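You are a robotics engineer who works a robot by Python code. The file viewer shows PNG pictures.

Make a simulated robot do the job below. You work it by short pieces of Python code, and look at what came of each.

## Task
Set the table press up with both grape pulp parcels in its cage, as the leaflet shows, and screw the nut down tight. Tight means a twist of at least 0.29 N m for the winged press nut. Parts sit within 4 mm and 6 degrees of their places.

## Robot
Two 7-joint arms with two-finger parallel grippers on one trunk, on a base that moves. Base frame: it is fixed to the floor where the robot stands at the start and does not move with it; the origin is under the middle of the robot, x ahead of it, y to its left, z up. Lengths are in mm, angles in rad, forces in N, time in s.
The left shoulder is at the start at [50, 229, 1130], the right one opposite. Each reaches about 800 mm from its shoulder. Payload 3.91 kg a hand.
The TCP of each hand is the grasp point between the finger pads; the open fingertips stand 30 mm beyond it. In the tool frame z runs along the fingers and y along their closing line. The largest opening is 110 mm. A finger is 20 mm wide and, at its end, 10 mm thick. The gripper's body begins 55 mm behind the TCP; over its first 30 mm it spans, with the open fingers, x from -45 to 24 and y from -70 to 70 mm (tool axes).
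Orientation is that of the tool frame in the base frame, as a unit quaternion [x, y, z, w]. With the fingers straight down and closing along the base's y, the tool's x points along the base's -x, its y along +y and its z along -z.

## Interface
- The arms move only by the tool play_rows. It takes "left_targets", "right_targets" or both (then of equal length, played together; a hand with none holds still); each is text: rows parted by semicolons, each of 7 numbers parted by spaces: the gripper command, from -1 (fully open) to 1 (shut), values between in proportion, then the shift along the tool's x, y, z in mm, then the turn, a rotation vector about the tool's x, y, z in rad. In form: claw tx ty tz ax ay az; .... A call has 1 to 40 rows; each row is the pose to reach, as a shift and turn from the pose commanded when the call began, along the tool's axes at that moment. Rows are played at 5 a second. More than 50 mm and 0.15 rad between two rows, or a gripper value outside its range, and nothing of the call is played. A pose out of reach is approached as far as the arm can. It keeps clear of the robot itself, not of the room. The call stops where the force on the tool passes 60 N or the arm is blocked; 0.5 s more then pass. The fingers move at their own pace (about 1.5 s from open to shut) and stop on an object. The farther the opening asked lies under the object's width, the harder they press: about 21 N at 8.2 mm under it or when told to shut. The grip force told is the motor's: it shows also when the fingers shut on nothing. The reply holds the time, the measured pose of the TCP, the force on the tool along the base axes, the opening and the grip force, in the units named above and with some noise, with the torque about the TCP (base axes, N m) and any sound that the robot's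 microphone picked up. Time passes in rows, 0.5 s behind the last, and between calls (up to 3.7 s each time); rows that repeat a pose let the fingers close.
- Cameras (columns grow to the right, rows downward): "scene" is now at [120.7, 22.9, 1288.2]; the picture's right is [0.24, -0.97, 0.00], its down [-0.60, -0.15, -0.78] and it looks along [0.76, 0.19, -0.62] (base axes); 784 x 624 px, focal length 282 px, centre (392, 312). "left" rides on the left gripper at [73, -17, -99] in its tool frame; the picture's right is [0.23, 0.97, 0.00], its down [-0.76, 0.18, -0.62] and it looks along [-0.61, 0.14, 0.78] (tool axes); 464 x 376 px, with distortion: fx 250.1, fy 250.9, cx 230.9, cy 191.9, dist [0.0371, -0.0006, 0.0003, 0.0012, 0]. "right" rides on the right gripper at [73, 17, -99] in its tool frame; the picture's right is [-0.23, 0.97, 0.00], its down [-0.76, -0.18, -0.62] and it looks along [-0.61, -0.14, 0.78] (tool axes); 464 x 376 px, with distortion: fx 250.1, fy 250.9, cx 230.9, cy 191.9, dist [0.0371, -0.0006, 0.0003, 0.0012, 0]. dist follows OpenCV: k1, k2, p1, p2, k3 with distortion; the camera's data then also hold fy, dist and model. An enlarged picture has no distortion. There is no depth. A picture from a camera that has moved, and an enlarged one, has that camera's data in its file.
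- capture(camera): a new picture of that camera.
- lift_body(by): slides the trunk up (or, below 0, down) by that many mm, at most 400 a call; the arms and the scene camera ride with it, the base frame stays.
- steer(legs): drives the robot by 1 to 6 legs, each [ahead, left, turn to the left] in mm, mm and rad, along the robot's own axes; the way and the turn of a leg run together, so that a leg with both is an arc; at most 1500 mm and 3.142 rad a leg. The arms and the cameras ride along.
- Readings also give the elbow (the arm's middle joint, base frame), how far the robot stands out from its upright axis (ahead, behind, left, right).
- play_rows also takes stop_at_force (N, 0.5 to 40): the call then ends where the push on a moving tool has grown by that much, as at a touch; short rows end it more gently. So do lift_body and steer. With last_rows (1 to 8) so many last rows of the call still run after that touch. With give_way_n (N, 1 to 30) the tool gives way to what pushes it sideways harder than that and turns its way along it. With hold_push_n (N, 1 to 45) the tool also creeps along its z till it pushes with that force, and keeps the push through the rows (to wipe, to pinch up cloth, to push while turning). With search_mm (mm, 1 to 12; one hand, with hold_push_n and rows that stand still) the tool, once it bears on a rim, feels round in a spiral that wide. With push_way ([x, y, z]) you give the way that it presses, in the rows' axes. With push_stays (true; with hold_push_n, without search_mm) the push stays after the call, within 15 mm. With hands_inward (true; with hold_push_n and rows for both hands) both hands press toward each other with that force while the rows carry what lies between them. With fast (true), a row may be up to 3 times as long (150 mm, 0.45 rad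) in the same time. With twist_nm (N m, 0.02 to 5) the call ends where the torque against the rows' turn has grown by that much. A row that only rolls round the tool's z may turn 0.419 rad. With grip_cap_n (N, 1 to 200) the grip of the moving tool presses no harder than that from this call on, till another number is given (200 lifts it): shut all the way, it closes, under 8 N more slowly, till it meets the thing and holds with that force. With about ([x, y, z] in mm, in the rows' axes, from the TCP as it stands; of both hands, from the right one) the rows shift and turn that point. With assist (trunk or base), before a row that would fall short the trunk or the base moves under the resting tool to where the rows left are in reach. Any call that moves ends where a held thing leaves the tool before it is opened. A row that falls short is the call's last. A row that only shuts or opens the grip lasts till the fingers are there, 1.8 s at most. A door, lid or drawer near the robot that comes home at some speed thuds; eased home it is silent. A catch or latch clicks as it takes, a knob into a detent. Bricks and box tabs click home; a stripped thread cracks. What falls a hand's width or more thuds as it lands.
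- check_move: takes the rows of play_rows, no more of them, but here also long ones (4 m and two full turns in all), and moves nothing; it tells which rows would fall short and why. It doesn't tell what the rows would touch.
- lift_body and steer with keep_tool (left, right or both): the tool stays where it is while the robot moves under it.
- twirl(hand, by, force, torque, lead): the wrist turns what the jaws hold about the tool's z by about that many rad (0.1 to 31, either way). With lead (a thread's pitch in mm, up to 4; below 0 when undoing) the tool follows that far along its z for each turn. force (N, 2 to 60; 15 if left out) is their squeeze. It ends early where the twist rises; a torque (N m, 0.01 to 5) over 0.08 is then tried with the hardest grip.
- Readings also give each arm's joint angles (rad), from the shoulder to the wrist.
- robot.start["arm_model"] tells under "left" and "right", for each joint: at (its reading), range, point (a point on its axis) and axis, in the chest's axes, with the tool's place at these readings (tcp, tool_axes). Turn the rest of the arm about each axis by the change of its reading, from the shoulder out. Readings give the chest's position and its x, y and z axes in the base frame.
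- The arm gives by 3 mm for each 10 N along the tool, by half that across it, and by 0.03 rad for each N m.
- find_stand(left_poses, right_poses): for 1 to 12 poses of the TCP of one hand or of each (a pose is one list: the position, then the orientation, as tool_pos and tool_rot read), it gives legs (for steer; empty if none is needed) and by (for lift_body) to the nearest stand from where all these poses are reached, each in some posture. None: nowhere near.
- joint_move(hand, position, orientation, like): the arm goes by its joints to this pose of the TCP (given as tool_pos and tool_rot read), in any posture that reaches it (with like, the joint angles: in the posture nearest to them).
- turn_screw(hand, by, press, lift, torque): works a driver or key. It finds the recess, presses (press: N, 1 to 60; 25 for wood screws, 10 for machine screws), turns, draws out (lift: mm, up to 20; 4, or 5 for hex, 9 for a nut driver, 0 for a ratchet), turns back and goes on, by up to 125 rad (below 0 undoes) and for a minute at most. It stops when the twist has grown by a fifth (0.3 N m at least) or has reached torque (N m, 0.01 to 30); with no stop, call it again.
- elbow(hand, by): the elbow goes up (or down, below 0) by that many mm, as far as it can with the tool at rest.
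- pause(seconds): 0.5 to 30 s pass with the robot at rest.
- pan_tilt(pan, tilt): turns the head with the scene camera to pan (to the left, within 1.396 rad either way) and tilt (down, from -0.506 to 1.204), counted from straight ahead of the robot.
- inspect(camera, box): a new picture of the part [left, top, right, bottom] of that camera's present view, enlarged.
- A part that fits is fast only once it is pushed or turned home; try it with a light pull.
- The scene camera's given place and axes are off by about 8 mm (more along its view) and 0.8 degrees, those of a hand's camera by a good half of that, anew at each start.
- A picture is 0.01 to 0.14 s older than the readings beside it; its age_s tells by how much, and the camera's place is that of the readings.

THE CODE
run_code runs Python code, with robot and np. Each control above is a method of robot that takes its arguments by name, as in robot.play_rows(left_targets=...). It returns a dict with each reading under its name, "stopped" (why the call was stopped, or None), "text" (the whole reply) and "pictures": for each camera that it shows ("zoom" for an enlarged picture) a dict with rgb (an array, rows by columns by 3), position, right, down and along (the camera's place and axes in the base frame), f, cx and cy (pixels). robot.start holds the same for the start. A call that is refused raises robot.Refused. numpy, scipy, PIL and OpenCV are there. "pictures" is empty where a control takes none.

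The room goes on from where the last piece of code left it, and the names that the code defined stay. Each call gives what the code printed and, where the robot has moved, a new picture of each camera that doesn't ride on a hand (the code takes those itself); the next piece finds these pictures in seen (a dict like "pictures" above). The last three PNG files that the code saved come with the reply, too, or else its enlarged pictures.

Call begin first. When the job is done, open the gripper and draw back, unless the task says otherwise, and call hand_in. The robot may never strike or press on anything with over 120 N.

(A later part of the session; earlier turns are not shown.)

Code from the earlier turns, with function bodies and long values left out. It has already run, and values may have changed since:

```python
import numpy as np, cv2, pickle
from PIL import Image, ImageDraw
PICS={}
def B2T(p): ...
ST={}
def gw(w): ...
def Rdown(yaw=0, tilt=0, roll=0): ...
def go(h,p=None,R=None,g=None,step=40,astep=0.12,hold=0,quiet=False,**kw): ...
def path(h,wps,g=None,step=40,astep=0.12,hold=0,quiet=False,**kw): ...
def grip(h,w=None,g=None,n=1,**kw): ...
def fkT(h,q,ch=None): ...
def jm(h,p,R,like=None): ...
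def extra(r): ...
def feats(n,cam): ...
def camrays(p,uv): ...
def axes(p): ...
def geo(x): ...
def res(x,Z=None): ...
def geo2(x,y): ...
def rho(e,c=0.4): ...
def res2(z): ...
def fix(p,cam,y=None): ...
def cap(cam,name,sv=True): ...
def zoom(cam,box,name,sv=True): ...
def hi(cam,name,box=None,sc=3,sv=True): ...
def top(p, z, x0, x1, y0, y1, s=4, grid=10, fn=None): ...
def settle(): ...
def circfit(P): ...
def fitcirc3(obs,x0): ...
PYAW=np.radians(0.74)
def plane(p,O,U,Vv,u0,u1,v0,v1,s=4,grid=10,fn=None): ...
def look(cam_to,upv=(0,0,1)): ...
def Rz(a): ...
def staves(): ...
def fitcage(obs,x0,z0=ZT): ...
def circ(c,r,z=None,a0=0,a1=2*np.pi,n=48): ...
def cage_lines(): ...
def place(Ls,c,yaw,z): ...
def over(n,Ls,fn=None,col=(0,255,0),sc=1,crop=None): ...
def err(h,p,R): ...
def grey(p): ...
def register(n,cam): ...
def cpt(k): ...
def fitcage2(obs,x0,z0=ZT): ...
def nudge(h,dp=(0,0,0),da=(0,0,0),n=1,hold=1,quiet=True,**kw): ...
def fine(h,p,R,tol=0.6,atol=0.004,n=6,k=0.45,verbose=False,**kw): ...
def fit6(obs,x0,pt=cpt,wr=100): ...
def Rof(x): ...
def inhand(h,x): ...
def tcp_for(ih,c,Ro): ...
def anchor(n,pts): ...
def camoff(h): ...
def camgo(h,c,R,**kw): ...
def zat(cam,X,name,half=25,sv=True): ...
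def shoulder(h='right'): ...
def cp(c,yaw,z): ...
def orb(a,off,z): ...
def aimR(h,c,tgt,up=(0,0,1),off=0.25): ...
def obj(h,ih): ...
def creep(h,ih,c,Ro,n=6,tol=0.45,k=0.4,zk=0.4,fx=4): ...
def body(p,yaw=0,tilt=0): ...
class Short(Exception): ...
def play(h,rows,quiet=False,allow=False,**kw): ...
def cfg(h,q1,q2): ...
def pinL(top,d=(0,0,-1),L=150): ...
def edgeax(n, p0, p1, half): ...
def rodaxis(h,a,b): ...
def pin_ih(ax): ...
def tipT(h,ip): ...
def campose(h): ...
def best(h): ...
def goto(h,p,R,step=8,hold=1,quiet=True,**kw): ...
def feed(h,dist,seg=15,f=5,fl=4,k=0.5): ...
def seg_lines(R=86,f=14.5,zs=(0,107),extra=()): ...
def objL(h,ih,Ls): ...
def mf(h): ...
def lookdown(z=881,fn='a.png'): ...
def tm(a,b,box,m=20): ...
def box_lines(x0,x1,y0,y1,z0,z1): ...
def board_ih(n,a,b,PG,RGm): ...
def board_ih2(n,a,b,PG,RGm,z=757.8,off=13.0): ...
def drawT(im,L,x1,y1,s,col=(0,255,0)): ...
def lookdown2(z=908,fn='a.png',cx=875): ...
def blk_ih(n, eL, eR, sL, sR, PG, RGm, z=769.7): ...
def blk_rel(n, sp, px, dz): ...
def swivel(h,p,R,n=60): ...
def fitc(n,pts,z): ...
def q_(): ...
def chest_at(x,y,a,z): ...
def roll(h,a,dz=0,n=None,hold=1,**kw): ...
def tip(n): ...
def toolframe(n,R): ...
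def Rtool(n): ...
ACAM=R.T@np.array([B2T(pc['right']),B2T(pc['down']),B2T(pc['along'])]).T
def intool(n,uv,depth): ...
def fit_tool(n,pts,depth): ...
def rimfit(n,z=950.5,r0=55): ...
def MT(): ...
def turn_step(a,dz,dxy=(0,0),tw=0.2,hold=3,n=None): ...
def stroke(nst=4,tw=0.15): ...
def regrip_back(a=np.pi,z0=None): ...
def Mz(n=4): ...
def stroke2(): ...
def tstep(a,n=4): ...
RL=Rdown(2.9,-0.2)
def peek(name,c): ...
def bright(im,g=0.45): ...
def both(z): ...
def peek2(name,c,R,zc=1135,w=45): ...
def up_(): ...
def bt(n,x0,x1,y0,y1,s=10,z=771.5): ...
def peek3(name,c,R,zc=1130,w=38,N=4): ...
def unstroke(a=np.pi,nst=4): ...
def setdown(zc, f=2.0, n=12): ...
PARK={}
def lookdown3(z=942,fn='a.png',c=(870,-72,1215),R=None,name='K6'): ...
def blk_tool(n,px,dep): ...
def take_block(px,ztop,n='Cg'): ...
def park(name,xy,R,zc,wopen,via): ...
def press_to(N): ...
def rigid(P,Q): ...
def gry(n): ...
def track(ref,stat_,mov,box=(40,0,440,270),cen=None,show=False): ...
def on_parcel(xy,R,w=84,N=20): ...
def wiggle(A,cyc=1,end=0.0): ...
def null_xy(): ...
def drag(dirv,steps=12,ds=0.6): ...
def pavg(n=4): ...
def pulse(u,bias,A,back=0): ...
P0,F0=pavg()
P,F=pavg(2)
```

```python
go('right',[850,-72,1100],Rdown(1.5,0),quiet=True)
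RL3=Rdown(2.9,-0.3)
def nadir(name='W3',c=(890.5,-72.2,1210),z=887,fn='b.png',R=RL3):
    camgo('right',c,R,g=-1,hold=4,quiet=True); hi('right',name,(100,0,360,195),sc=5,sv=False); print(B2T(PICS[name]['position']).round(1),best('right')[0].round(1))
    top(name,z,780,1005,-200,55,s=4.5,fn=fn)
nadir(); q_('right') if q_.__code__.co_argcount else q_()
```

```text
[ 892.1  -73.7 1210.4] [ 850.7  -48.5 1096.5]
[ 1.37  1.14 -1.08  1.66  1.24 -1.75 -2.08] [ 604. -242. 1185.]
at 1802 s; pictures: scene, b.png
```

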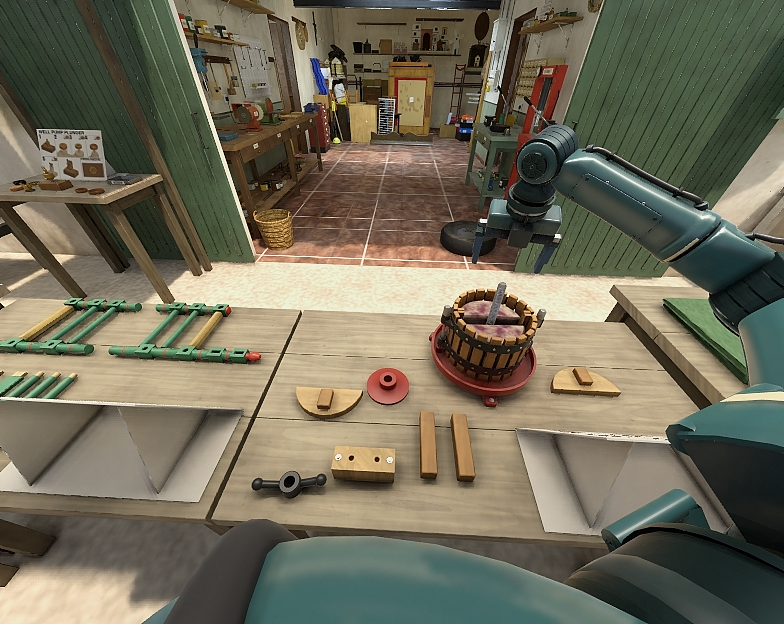

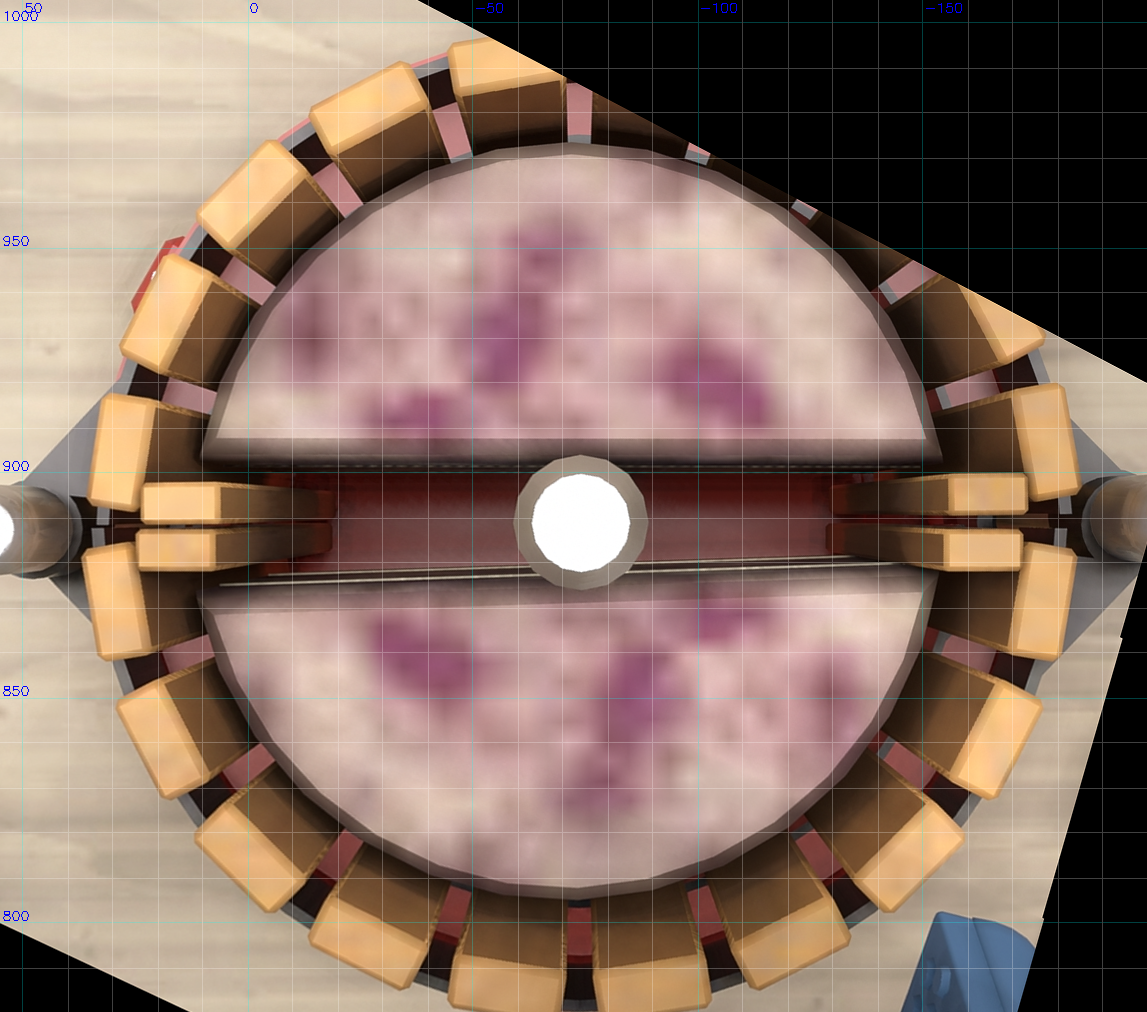

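```python
RPI=Rdown(np.pi+0.02,0)
on_parcel((845,-70.5),RPI,w=86,N=26); null_xy(); q_('right') if q_.__code__.co_argcount else q_()
hi('right','V2',(0,0,464,376),sc=3,sv=False); top('V2',887,790,945,-200,55,s=4.5,fn='a.png'); print(B2T(PICS['V2']['position']).round(1))
```

```text
  goto right [845.8 -71.8 960. ] err [-0.8  1.3 -0. ] [-0.002  0.     0.001] F [ 1.   0.8 -1. ]
  goto right [846.  -69.8 927.9] err [-1.  -0.7  0.1] [-0.002  0.     0.001] F [-0.4 -0.1  0.1]
right t 1812.7 p [844.7 -69.  922.4] z [ 0.     0.002 -1.   ] yaw -3.122 w 85.6 gf 0.1 F [-0.5  0.5  1.3] M [-0.03 -0.05 -0.01] stop: stopped in row 11 (right hand): the force on the tool changed by as much as was asked; the commanded pose now lies on the row's line, as far along as the tool got
  >> stopped in row 11 (right hand): the force on the tool changed by as much as was asked; the commanded pose now lies on the row's line, as far along as the tool got
press [845.2 -70.2 920.6] [-3.2 -2.6 24.9] [-0.15  0.33  0.12]
null [845.1 -70.  921. ] [-1.  -0.5 24.3] [-0.16  0.26  0.07]
[ 1.06  1.09 -1.14  1.39  1.35 -1.5  -2.5 ] [ 597. -238. 1134.]
[ 922.   -81.2 1016.7]
at 1823 s; pictures: scene, a.png
```

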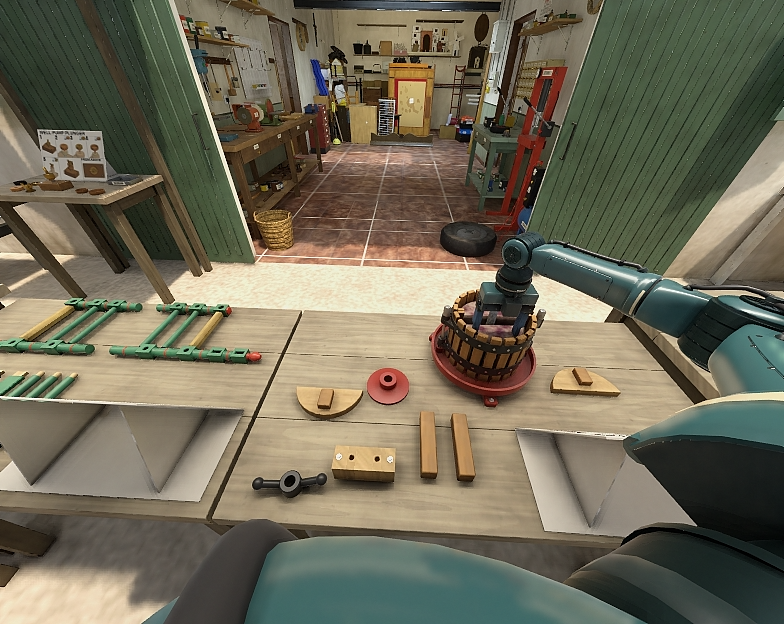

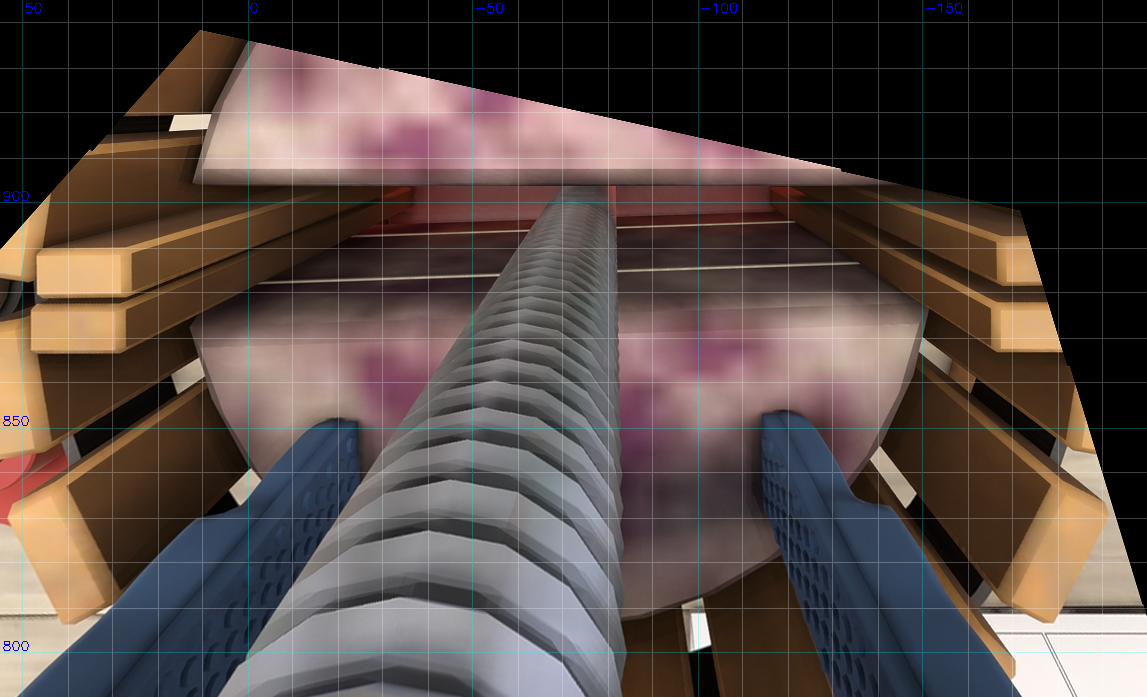

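```python
def yw():
    p,R=best('right'); return np.arctan2(-R[0,1],R[1,1])
def wrap(a): return (a+np.pi)%(2*np.pi)-np.pi
P0,F0=pavg(3); Y0=yw(); print(P0.round(2),F0.round(1),Y0)
nudge('right',[0,-2.5,0],n=3,hold=3); print((best('right')[0]-P0).round(2),mf('right'),MT())
for i in range(9):
    nudge('right',da=[0,0,-0.008],hold=3); d=best('right')[0]-P0; dy=wrap(yw()-Y0)
    print('cmd %.3f'%(-0.008*(i+1)),'yaw %.4f'%dy,d.round(2),mf('right'),MT())
    if dy<-0.035 or abs(d[1])>2.0: break
```

```text
[845.15 -69.98 920.99] [-1.1 -0.6 24.4] -3.1230408547449966
[ 0.93 -0.33  0.27] [ 1.3  3.6 23.6] [-0.21  0.2   0.01]
cmd -0.008 yaw -0.0009 [ 0.97 -0.32  0.27] [ 1.2  3.5 23.9] [-0.24  0.18 -0.01]
cmd -0.016 yaw 0.0001 [ 0.88 -0.12  0.34] [ 1.2  3.1 23.8] [-0.23  0.18  0.25]
cmd -0.024 yaw -0.0035 [ 0.96 -0.12  0.25] [ 1.6  2.8 21.5] [-0.21  0.13  0.45]
cmd -0.032 yaw -0.0077 [ 0.77 -0.21  0.55] [ 1.2  4.  23.5] [-0.29  0.17  0.53]
cmd -0.040 yaw -0.0131 [ 1.02 -0.39  0.5 ] [ 1.8  3.8 23.4] [-0.28  0.16  0.6 ]
cmd -0.048 yaw -0.0271 [ 0.72 -0.83  0.41] [ 1.9  3.9 23.4] [-0.24  0.18  0.59]
cmd -0.056 yaw -0.0335 [ 0.12 -1.06  0.26] [ 3.1  2.6 23.1] [-0.23  0.09  0.52]
cmd -0.064 yaw -0.0432 [ 0.29 -0.96 -0.51] [ 3.3  2.6 23.1] [-0.22  0.07  0.54]
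at 1833 s; pictures: scene
```

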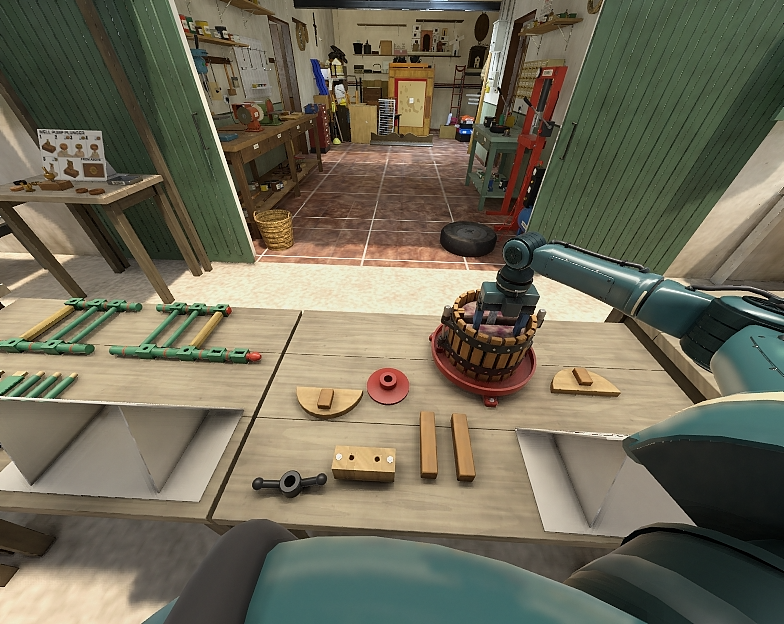

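```python
hi('right','V3',(0,0,464,376),sc=3,sv=False); top('V3',887,790,945,-200,55,s=4.5,fn='a.png'); print(B2T(PICS['V3']['position']).round(1))
```

```text
[ 920.9  -85.5 1015.9]
at 1833 s; pictures: a.png
```

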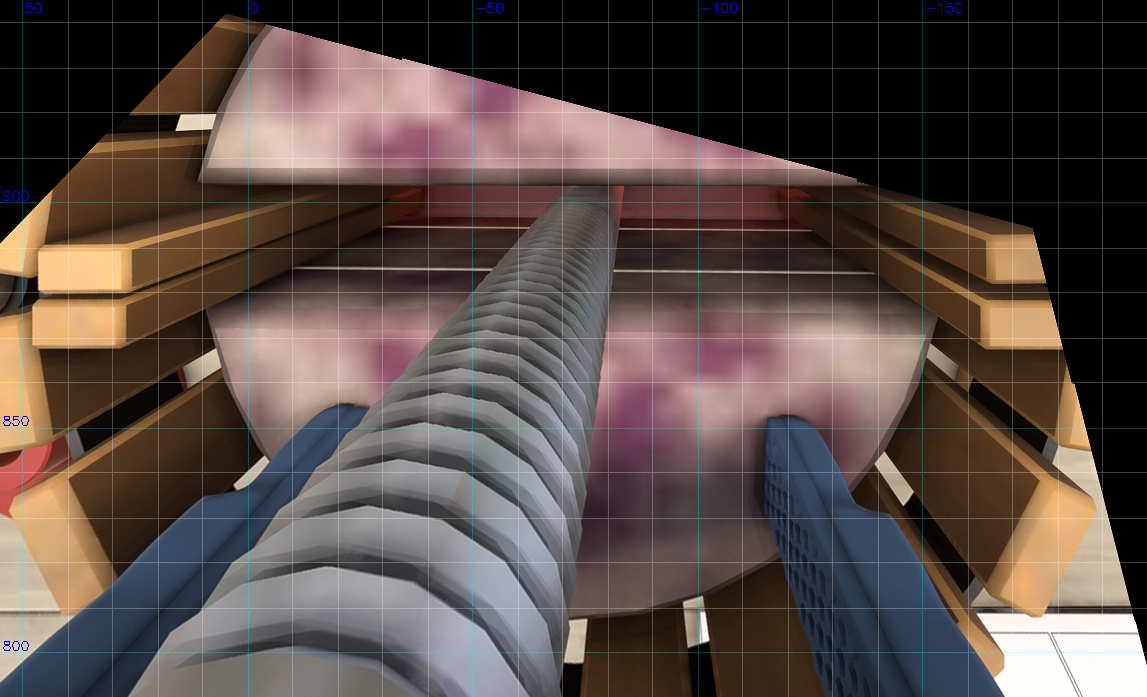

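```python
nudge('right',[0.8,-1.8,0],n=3,hold=3); print((best('right')[0]-P0).round(2),mf('right'),MT())
nudge('right',da=[0,0,0.024],n=3,hold=3); print('yaw %.4f'%wrap(yw()-Y0),(best('right')[0]-P0).round(2),mf('right'),MT())
for i in range(9):
    nudge('right',da=[0,0,0.006],hold=3); d=best('right')[0]-P0; dy=wrap(yw()-Y0)
    print('yaw %.4f'%dy,d.round(2),mf('right'),MT())
    if dy>-0.023 or abs(d[1])>2.6: break
hi('right','V3',(0,0,464,376),sc=3,sv=False); top('V3',887,790,945,-200,55,s=4.5,fn='a.png'); print(B2T(PICS['V3']['position']).round(1))
```

```text
[ 0.04 -1.3   0.16] [ 1.6  4.9 21.4] [-0.19  0.15  0.48]
yaw -0.0423 [ 0.1  -1.49  0.15] [ 1.5  5.4 21.8] [-0.23  0.2  -0.06]
yaw -0.0425 [ 0.35 -1.6   0.28] [ 0.9  6.  21.4] [-0.26  0.18 -0.3 ]
yaw -0.0377 [ 0.27 -1.68  0.2 ] [ 0.7  5.6 21.6] [-0.29  0.17 -0.45]
yaw -0.0377 [ 0.27 -1.65  0.19] [ 0.   5.6 21.5] [-0.27  0.19 -0.38]
yaw -0.0308 [ 0.52 -1.29 -0.23] [-0.5  5.5 23.5] [-0.29  0.23 -0.58]
yaw -0.0332 [ 0.53 -1.22 -0.19] [-0.4  5.5 23.8] [-0.27  0.22 -0.61]
yaw -0.0306 [ 0.11 -1.4  -0.1 ] [-1.7  4.1 23.9] [-0.22  0.26 -0.72]
yaw -0.0220 [-0.2  -1.79 -0.  ] [-1.6  4.3 22.4] [-0.22  0.25 -0.81]
[ 920.8  -85.4 1017.1]
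at 1842 s; pictures: scene, a.png
```

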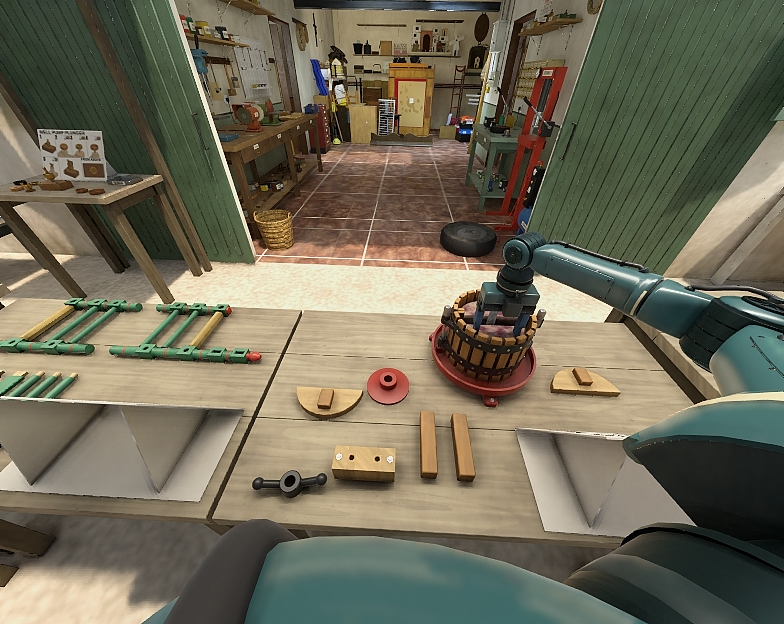

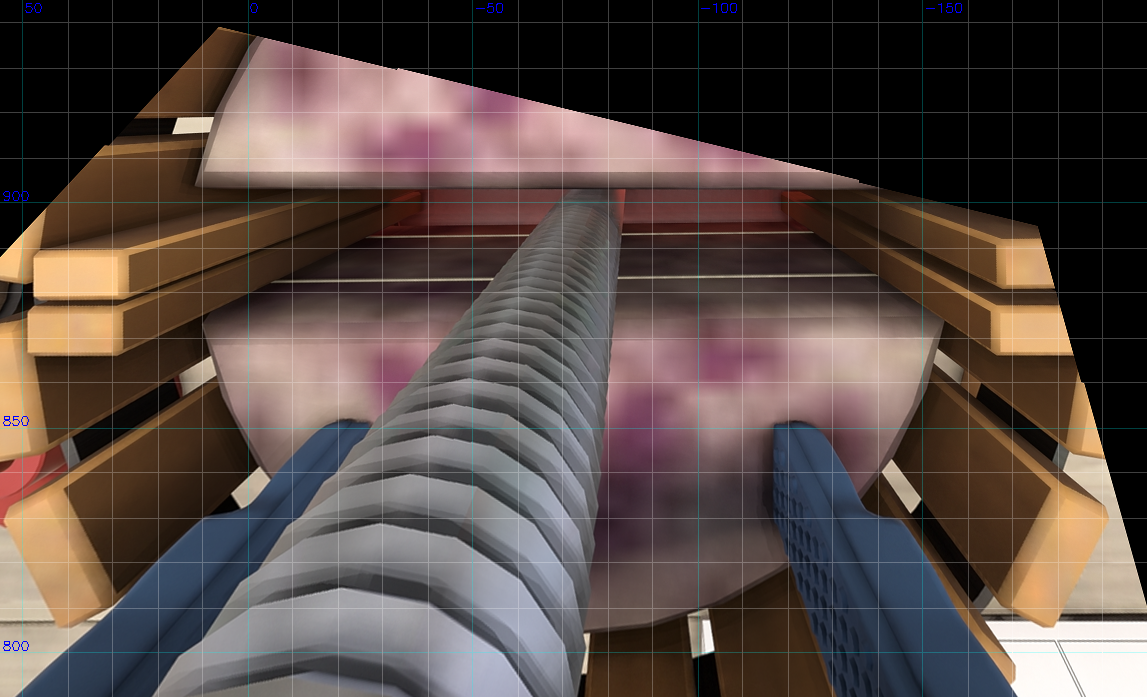

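```python
nudge('right',[0,2.0,0],da=[0,0,-0.024],n=3,hold=3); null_xy()
nudge('right',[0,0,9],n=4,hold=2); nudge('right',[0,0,30],n=4,hold=1)
go('right',[845,-71,1080],RPI,step=25,quiet=True)
nadir('W4',c=(889,-72.2,1230))
```

```text
null [845.  -72.  921.1] [-1.  -0.2 24.3] [-0.16  0.26 -0.01]
[ 888.2  -73.3 1231.3] [ 847.1  -49.7 1115.9]
at 1850 s; pictures: scene, b.png
```

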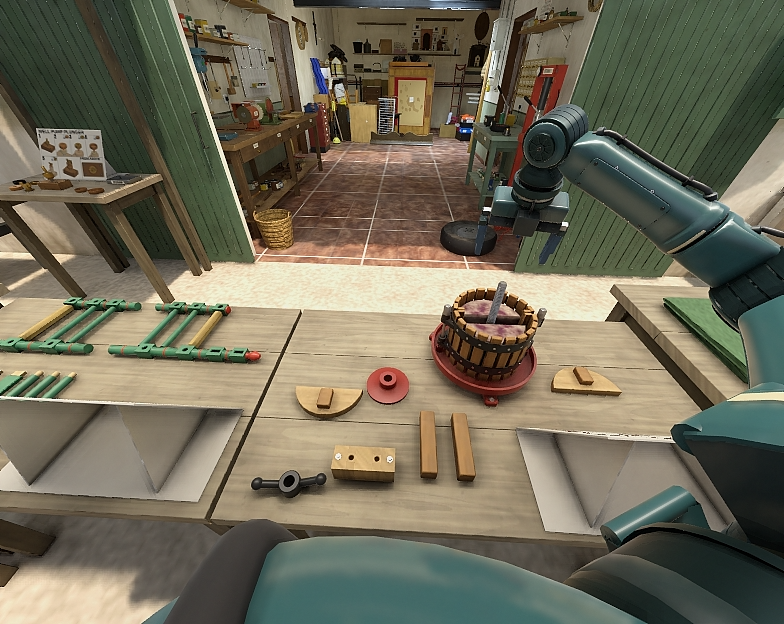

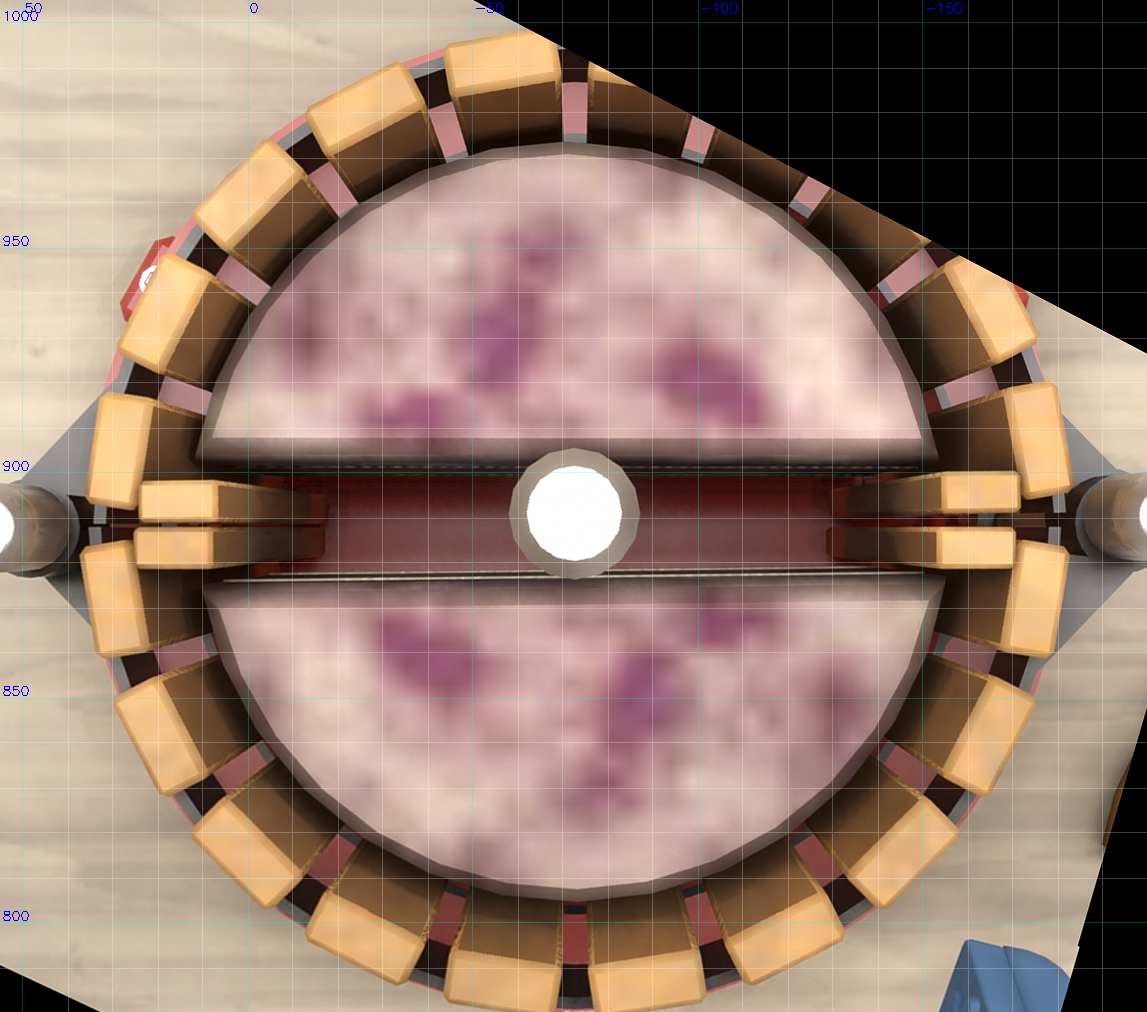

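```python
for k,v in PARK.items(): print(k,np.round(v[0],1),round(float(np.arctan2(-v[1][0,1],v[1][1,1])),4),v[1][:,2].round(3))
print([k for k in PICS if k.startswith('pk')])
```

```text
nut [537.3 352.4 778.6] 1.6933 [-0.003 -0.002 -1.   ]
plate_over [ 889.2  -74.1 1063.9] 0.8044 [-0.001 -0.002 -1.   ]
plate [780.3 179.6 789.7] 0.805 [-0.004 -0.003 -1.   ]
blockL [660.2  86.4 793. ] -0.0019 [-0.002  0.003 -1.   ]
blockR [660.7  14.5 791.9] 0.0034 [ 0.    -0.002 -1.   ]
board1_cage [837.4 -68.5 946.9] 0.002 [ 0.203  0.    -0.979]
board1 [714.6 327.  795. ] 0.0002 [ 0.202  0.001 -0.979]
board2_cage [940.5 -72.6 944.5] -0.0063 [-0.001 -0.    -1.   ]
board2 [ 826.5 -322.3  792.7] -0.0001 [-0.001 -0.002 -1.   ]
['pk_blockL', 'pk_blockR', 'pk_board1', 'pk_board2']
at 1850 s; pictures: none, as the robot has not moved
```

```python
path('right',[([850,-120,1110],Rdown(1.4,0)),([828,-300,1080],Rdown(0,0)),([826.8,-322,900],Rdown(0,0))],g=gw(52),step=30,hold=2,quiet=True); q_()
pB,RB=PARK['board2']
goto('right',pB+[0,0,45],RB,step=15,hold=2)
hi('right','Cb',(100,0,440,250),sc=3,sv=False); top('Cb',775,760,900,-420,-220,s=4.5,fn='a.png'); top('pk_board2',775,760,900,-420,-220,s=4.5,fn='b.png')
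```

```text
[ 0.86  1.39 -1.08  1.02  1.58 -1.32  0.  ] [ 538. -300. 1164.]
  goto right [ 827.7 -322.8  836.4] err [-1.2  0.4  1.4] [-0.001  0.003 -0.003] F [-0.2 -0.4 -0.6]
at 1859 s; pictures: scene, a.png, b.png
```

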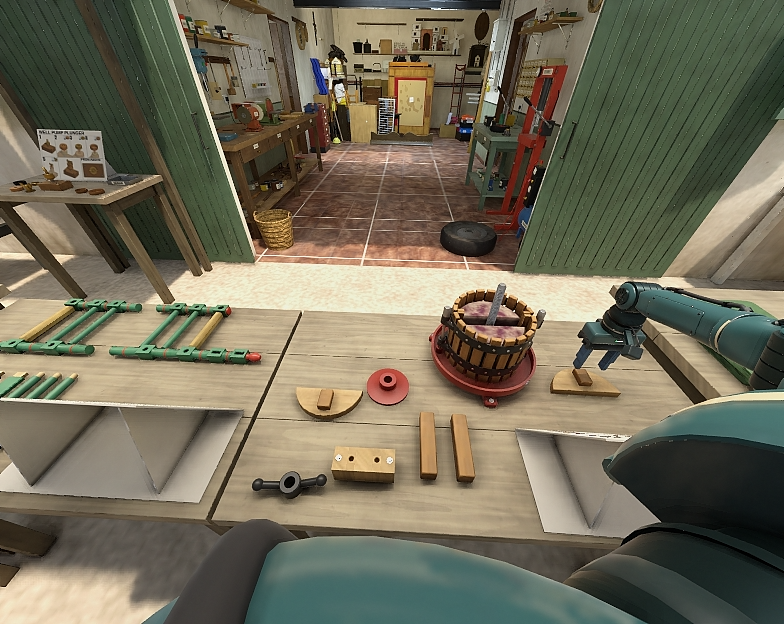

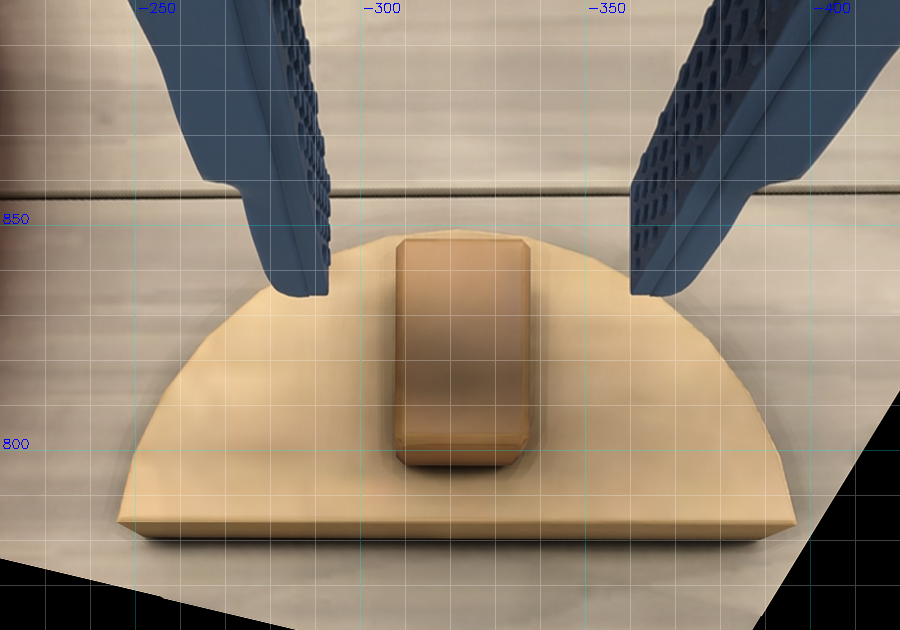

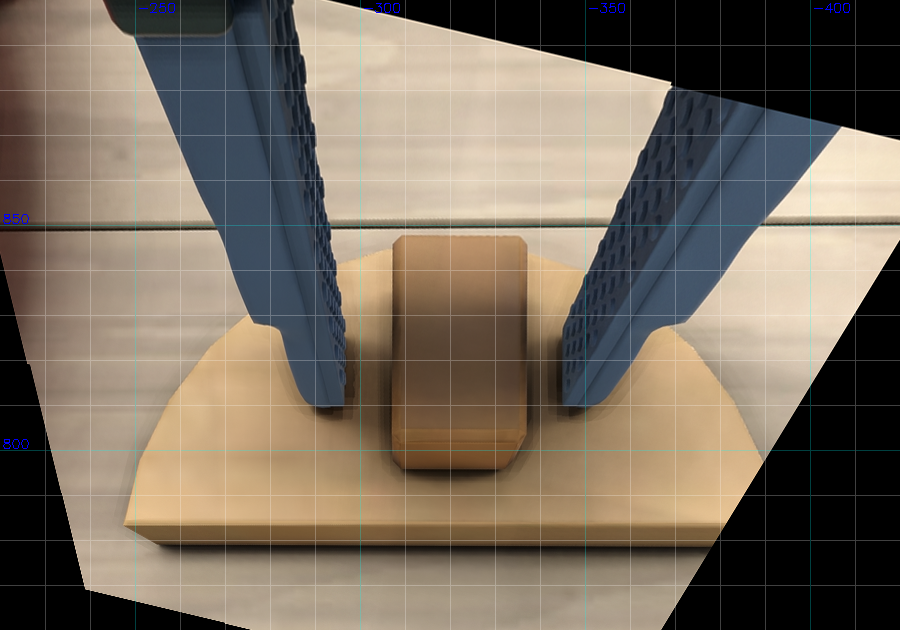

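```python
goto('right',pB,RB,step=8,hold=2,stop_at_force=3); goto('right',pB,RB,step=8,hold=2)
grip('right',34,n=2,quiet=True); grip('right',g=1,n=2,quiet=True); nudge('right',hold=3); print(mf('right'),ST['right_grip_width'],best('right')[0].round(1))
nudge('right',[0,0,20],n=4,hold=3); print(mf('right'))
hi('right','Cb',(60,0,464,250),sc=3,sv=False)
def toolview(n,depth,fn,xr=(-60,70),yr=(-100,100),s=5):
    # picture rectified onto the plane tool z = depth; up = -tool x, left = +tool y
    p=PICS[n]; X,Y=np.meshgrid(np.arange(xr[0],xr[1],1/s),np.arange(yr[1],yr[0],-1/s),indexing='ij')
    D=np.stack([X,Y,np.full_like(X,depth)],-1)-camoff('right'); C=D@np.linalg.inv(ACAM).T
    u=(C[...,0]/C[...,2]*p['f']+p['cx']).astype(np.float32); v=(C[...,1]/C[...,2]*p['f']+p['cy']).astype(np.float32)
    im=cv2.remap(p['rgb'],u,v,cv2.INTER_CUBIC); ov=im.copy()
    for x in np.arange(np.ceil(xr[0]/10)*10,xr[1],10): r=int(round((x-xr[0])*s)); cv2.line(ov,(0,r),(im.shape[1],r),(0,255,255) if x%50==0 else (255,255,255),1)
    for y in np.arange(np.ceil(yr[0]/10)*10,yr[1],10): c=int(round((yr[1]-y)*s)); cv2.line(ov,(c,0),(c,im.shape[0]),(0,255,255) if y%50==0 else (255,255,255),1)
    im=cv2.addWeighted(im,0.75,ov,0.25,0); Image.fromarray(im).save(fn); return im
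toolview('Cb',792.7-757.8,'a.png'); toolview('pk_board2',792.7-757.8,'b.png');
```

```text
goto right [ 826.8 -323.3  794.2] err [-0.3  0.9 -1.4] [-0.001 -0.006 -0.   ] F [-0.4 -0.9  0.3]
  goto right [ 826.1 -322.9  792.2] err [0.4 0.6 0.5] [-0.     0.002 -0.002] F [-0.3  0.9  0.1]
[ 0.3 -0.  -0. ] 29.6 [ 826.3 -323.   792.4]
[ 0.1 -0.2 -1.3]
at 1866 s; pictures: scene, a.png, b.png
```

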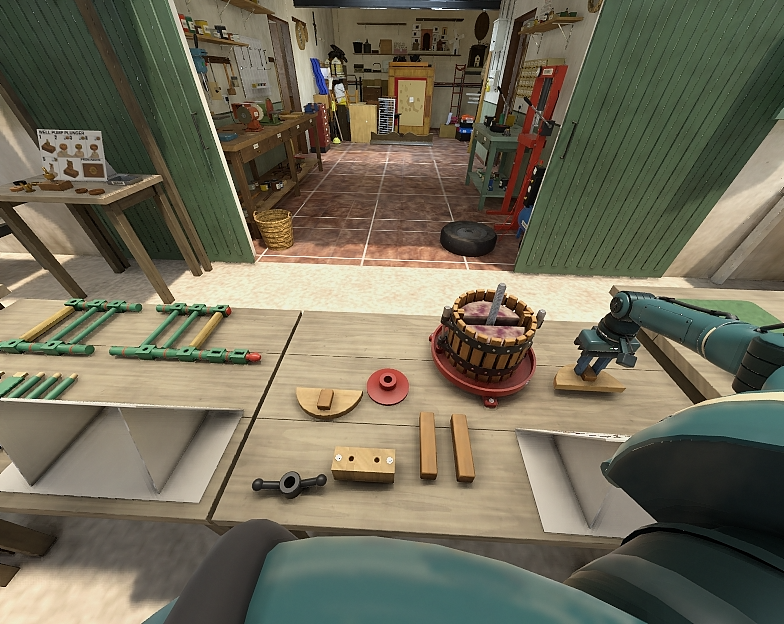

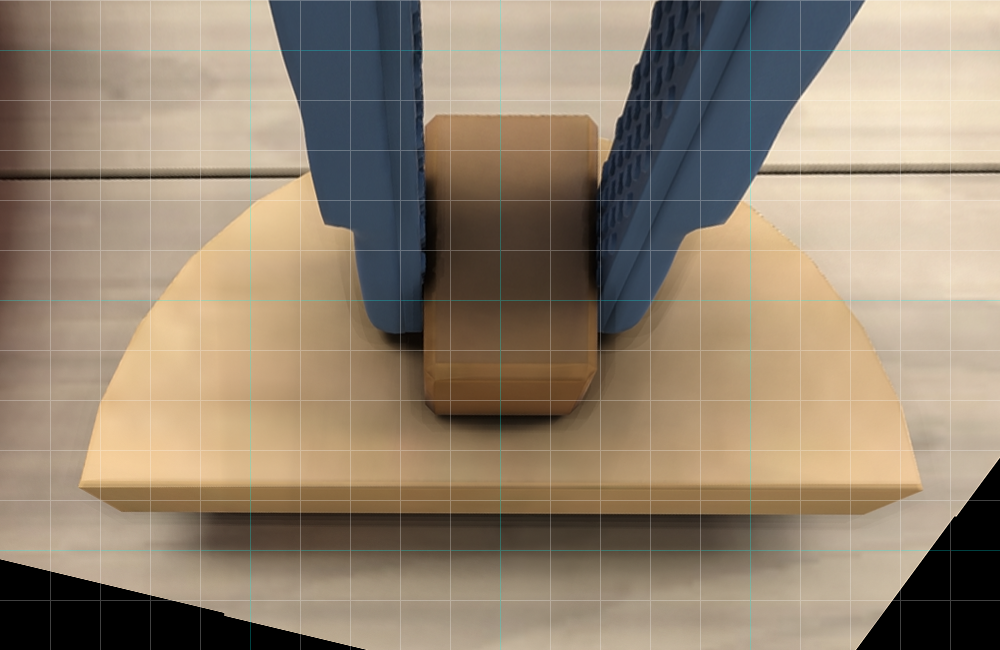

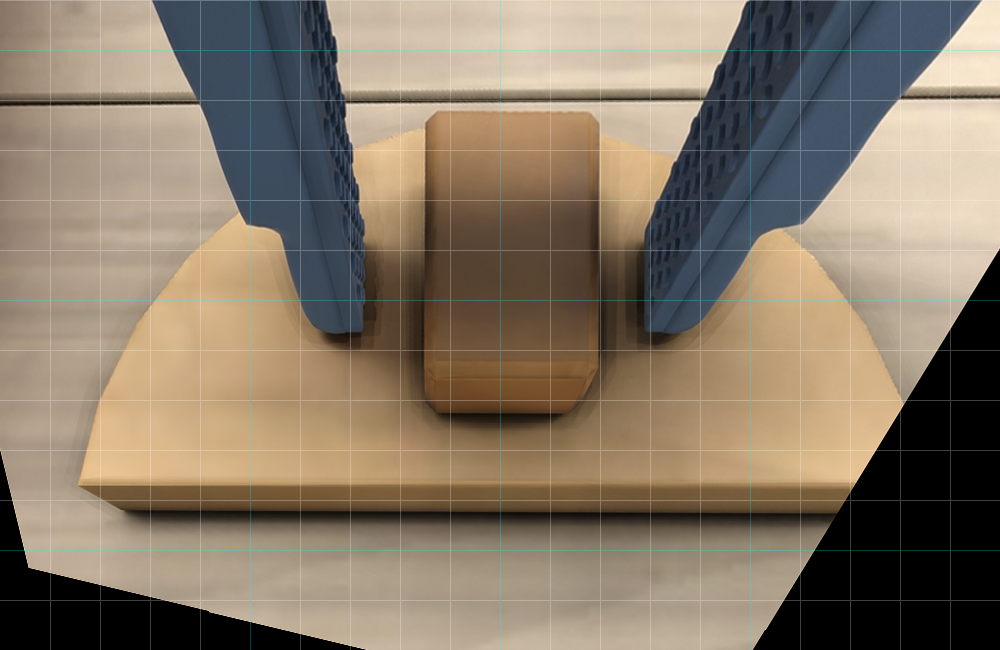

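```python
RF=Rdown(0.015,0)
path('right',[([828,-320,1000],Rdown(0,0)),([860,-260,1070],Rdown(0,0)),([946,-100,1072],RF),([946,-71.6,1068],RF)],step=25,hold=2,quiet=True)
goto('right',[944,-71.6,1020],RF,step=6,hold=2,stop_at_force=3)
goto('right',[942,-71.6,982],RF,step=6,hold=2,stop_at_force=3)
hi('right','Cb2',(0,0,464,330),sc=3,sv=False); top('Cb2',919.7,860,1005,-200,55,s=4.5,fn='a.png'); print(B2T(PICS['Cb2']['position']).round(1),best('right')[0].round(1))
```

```text
goto right [ 947.8  -72.1 1019.4] err [-3.8  0.5  0.6] [0.    0.001 0.005] F [-0.4 -0.  -1.1]
  goto right [939.7 -71.5 982.8] err [ 2.3 -0.1 -0.8] [ 0.     0.002 -0.004] F [-0.1 -0.2 -1.1]
[ 860.2  -59.6 1078. ] [939.7 -71.5 982.8]
at 1876 s; pictures: scene, a.png
```

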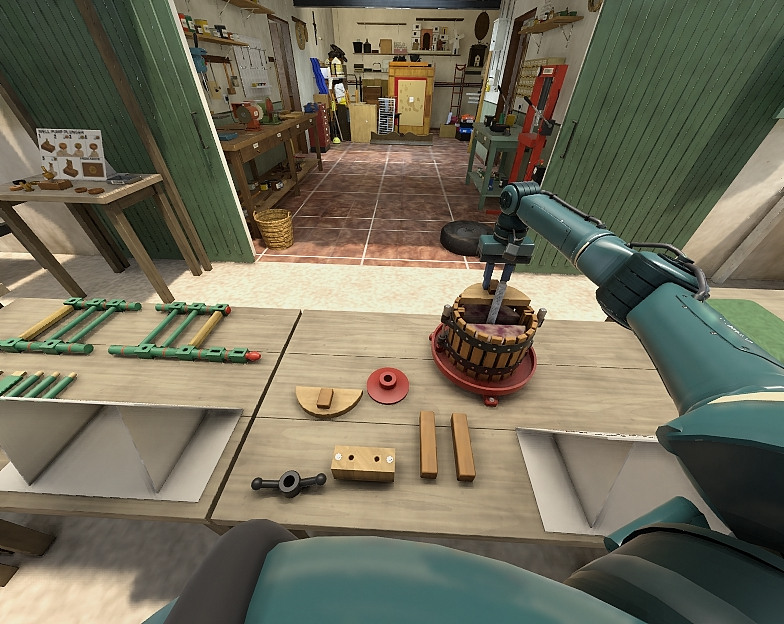

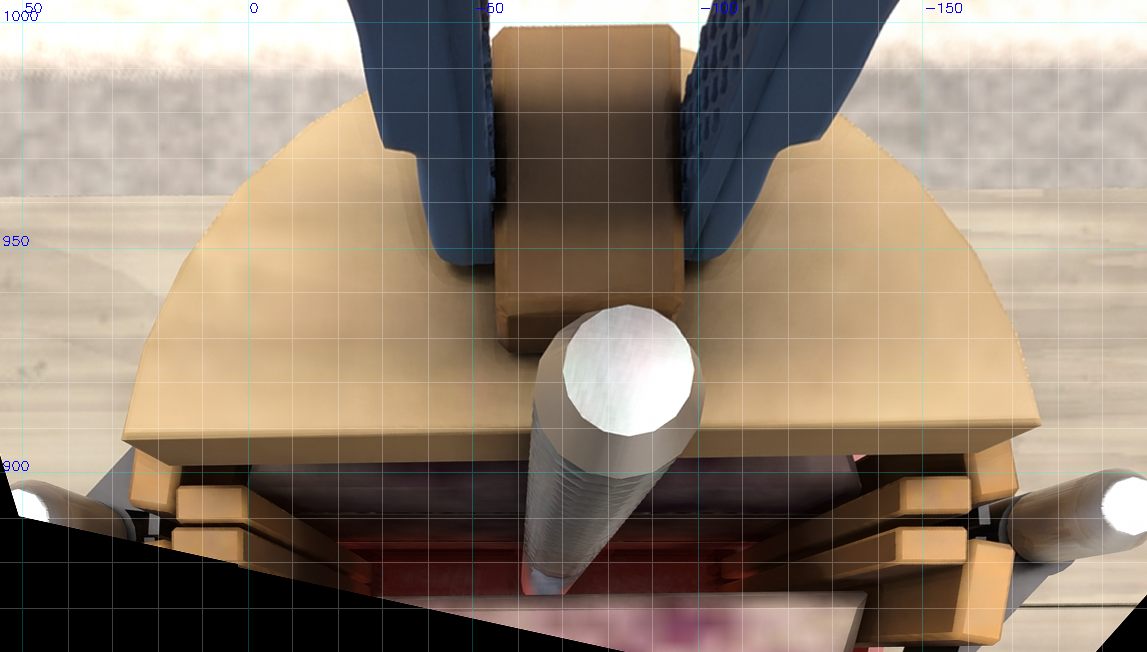

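```python
nudge('right',[3.0,0,0],n=2,hold=3); print(best('right')[0].round(1))
ok=feed('right',15,seg=5,f=3); print(ok,best('right')[0].round(1))
hi('right','Cb2',(0,0,464,330),sc=3,sv=False); top('Cb2',919.7,860,1005,-200,55,s=4.5,fn='a.png'); print(B2T(PICS['Cb2']['position']).round(1),best('right')[0].round(1))
```

```text
[942.7 -71.4 982.3]
5 [942.6 -69.9 978. ] [ 0.3 -0.3 -1.5] [ 0.04 -0.03 -0.01]
10 [943.6 -70.  972.1] [-0.6 -0.1 -1.2] [-0.02 -0.02  0.01]
15 [943.6 -69.  968.8] [-0.3  0.  -1.1] [-0.   -0.01 -0.03]
True [943.8 -70.  968.5]
[ 864.   -58.9 1063.8] [943.8 -70.  968.5]
at 1880 s; pictures: scene, a.png
```

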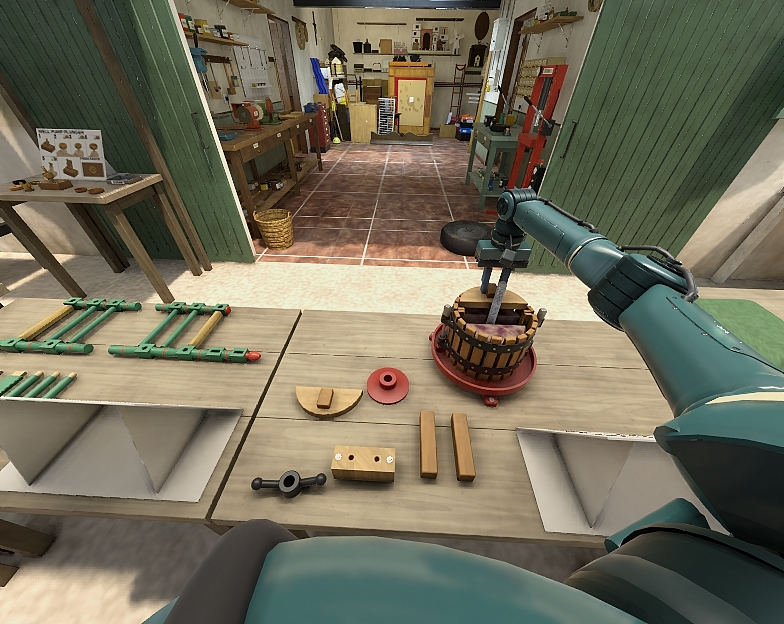

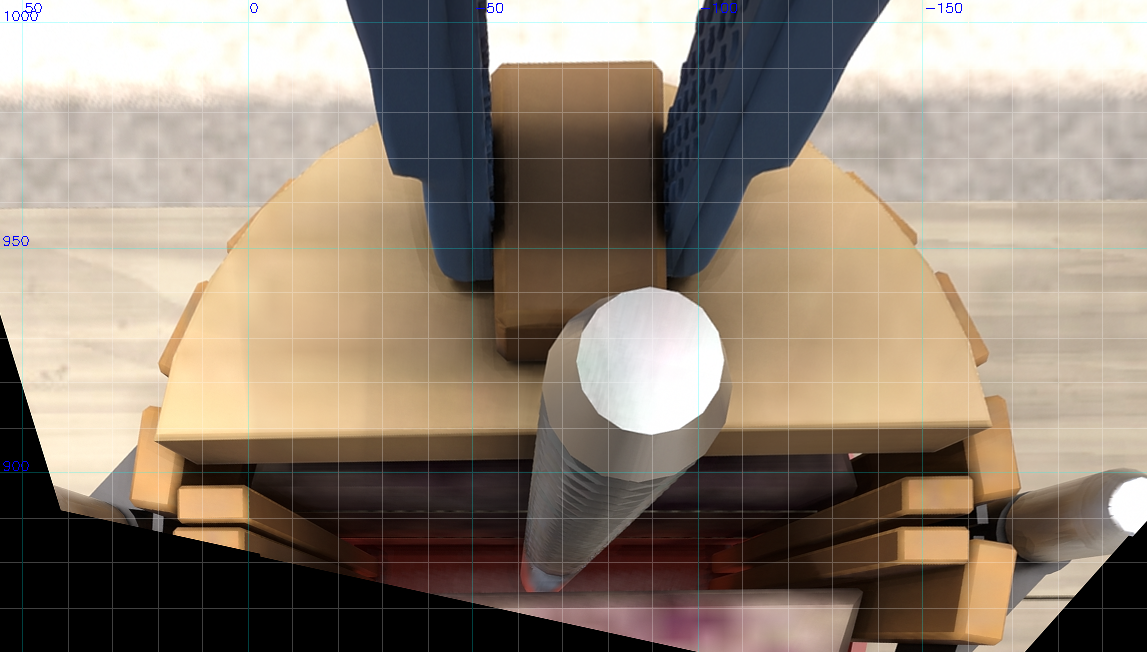

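```python
def brd(n,sp,cl,cr,far=True,chord=168.4,zp=919.7,x1=1005,y1=55,s=4.5):
    cam=B2T(PICS[n]['position']); T=lambda uv: np.array([x1-uv[1]/s,y1-uv[0]/s])
    S=cam[:2]+(T(sp)-cam[:2])*(cam[2]-1001)/(cam[2]-zp); a,b=T(cl),T(cr); k=chord/np.linalg.norm(a-b); M=cam[:2]+((a+b)/2-cam[:2])*k
    d=a-b; yaw=np.arctan2(d[1],d[0])-np.pi/2; rel=Rz(-PYAW)[:2,:2]@(M-S)
    print('S',S.round(1),'flat mid rel',rel.round(1),'yaw rel %.2f'%np.degrees(yaw-PYAW),'z %.1f'%(cam[2]-k*(cam[2]-zp)))
nudge('right',[-0.9,-1.2,-10],n=4,hold=2,stop_at_force=3); print(best('right')[0].round(1),mf('right'))
nudge('right',[0,0,-10],n=4,hold=2,stop_at_force=3); print(best('right')[0].round(1),mf('right'))
hi('right','Cb2',(0,0,464,330),sc=3,sv=False); top('Cb2',919.7,860,1005,-200,55,s=4.5,fn='a.png'); print(B2T(PICS['Cb2']['position']).round(1),best('right')[0].round(1))
```

```text
[942.2 -72.3 957. ] [ 0.3 -0.  -1.8]
[942.3 -72.2 946.3] [-0.1  0.1 -1.3]
[ 863.8  -61.  1041.6] [942.3 -72.2 946.3]
at 1882 s; pictures: scene, a.png
```

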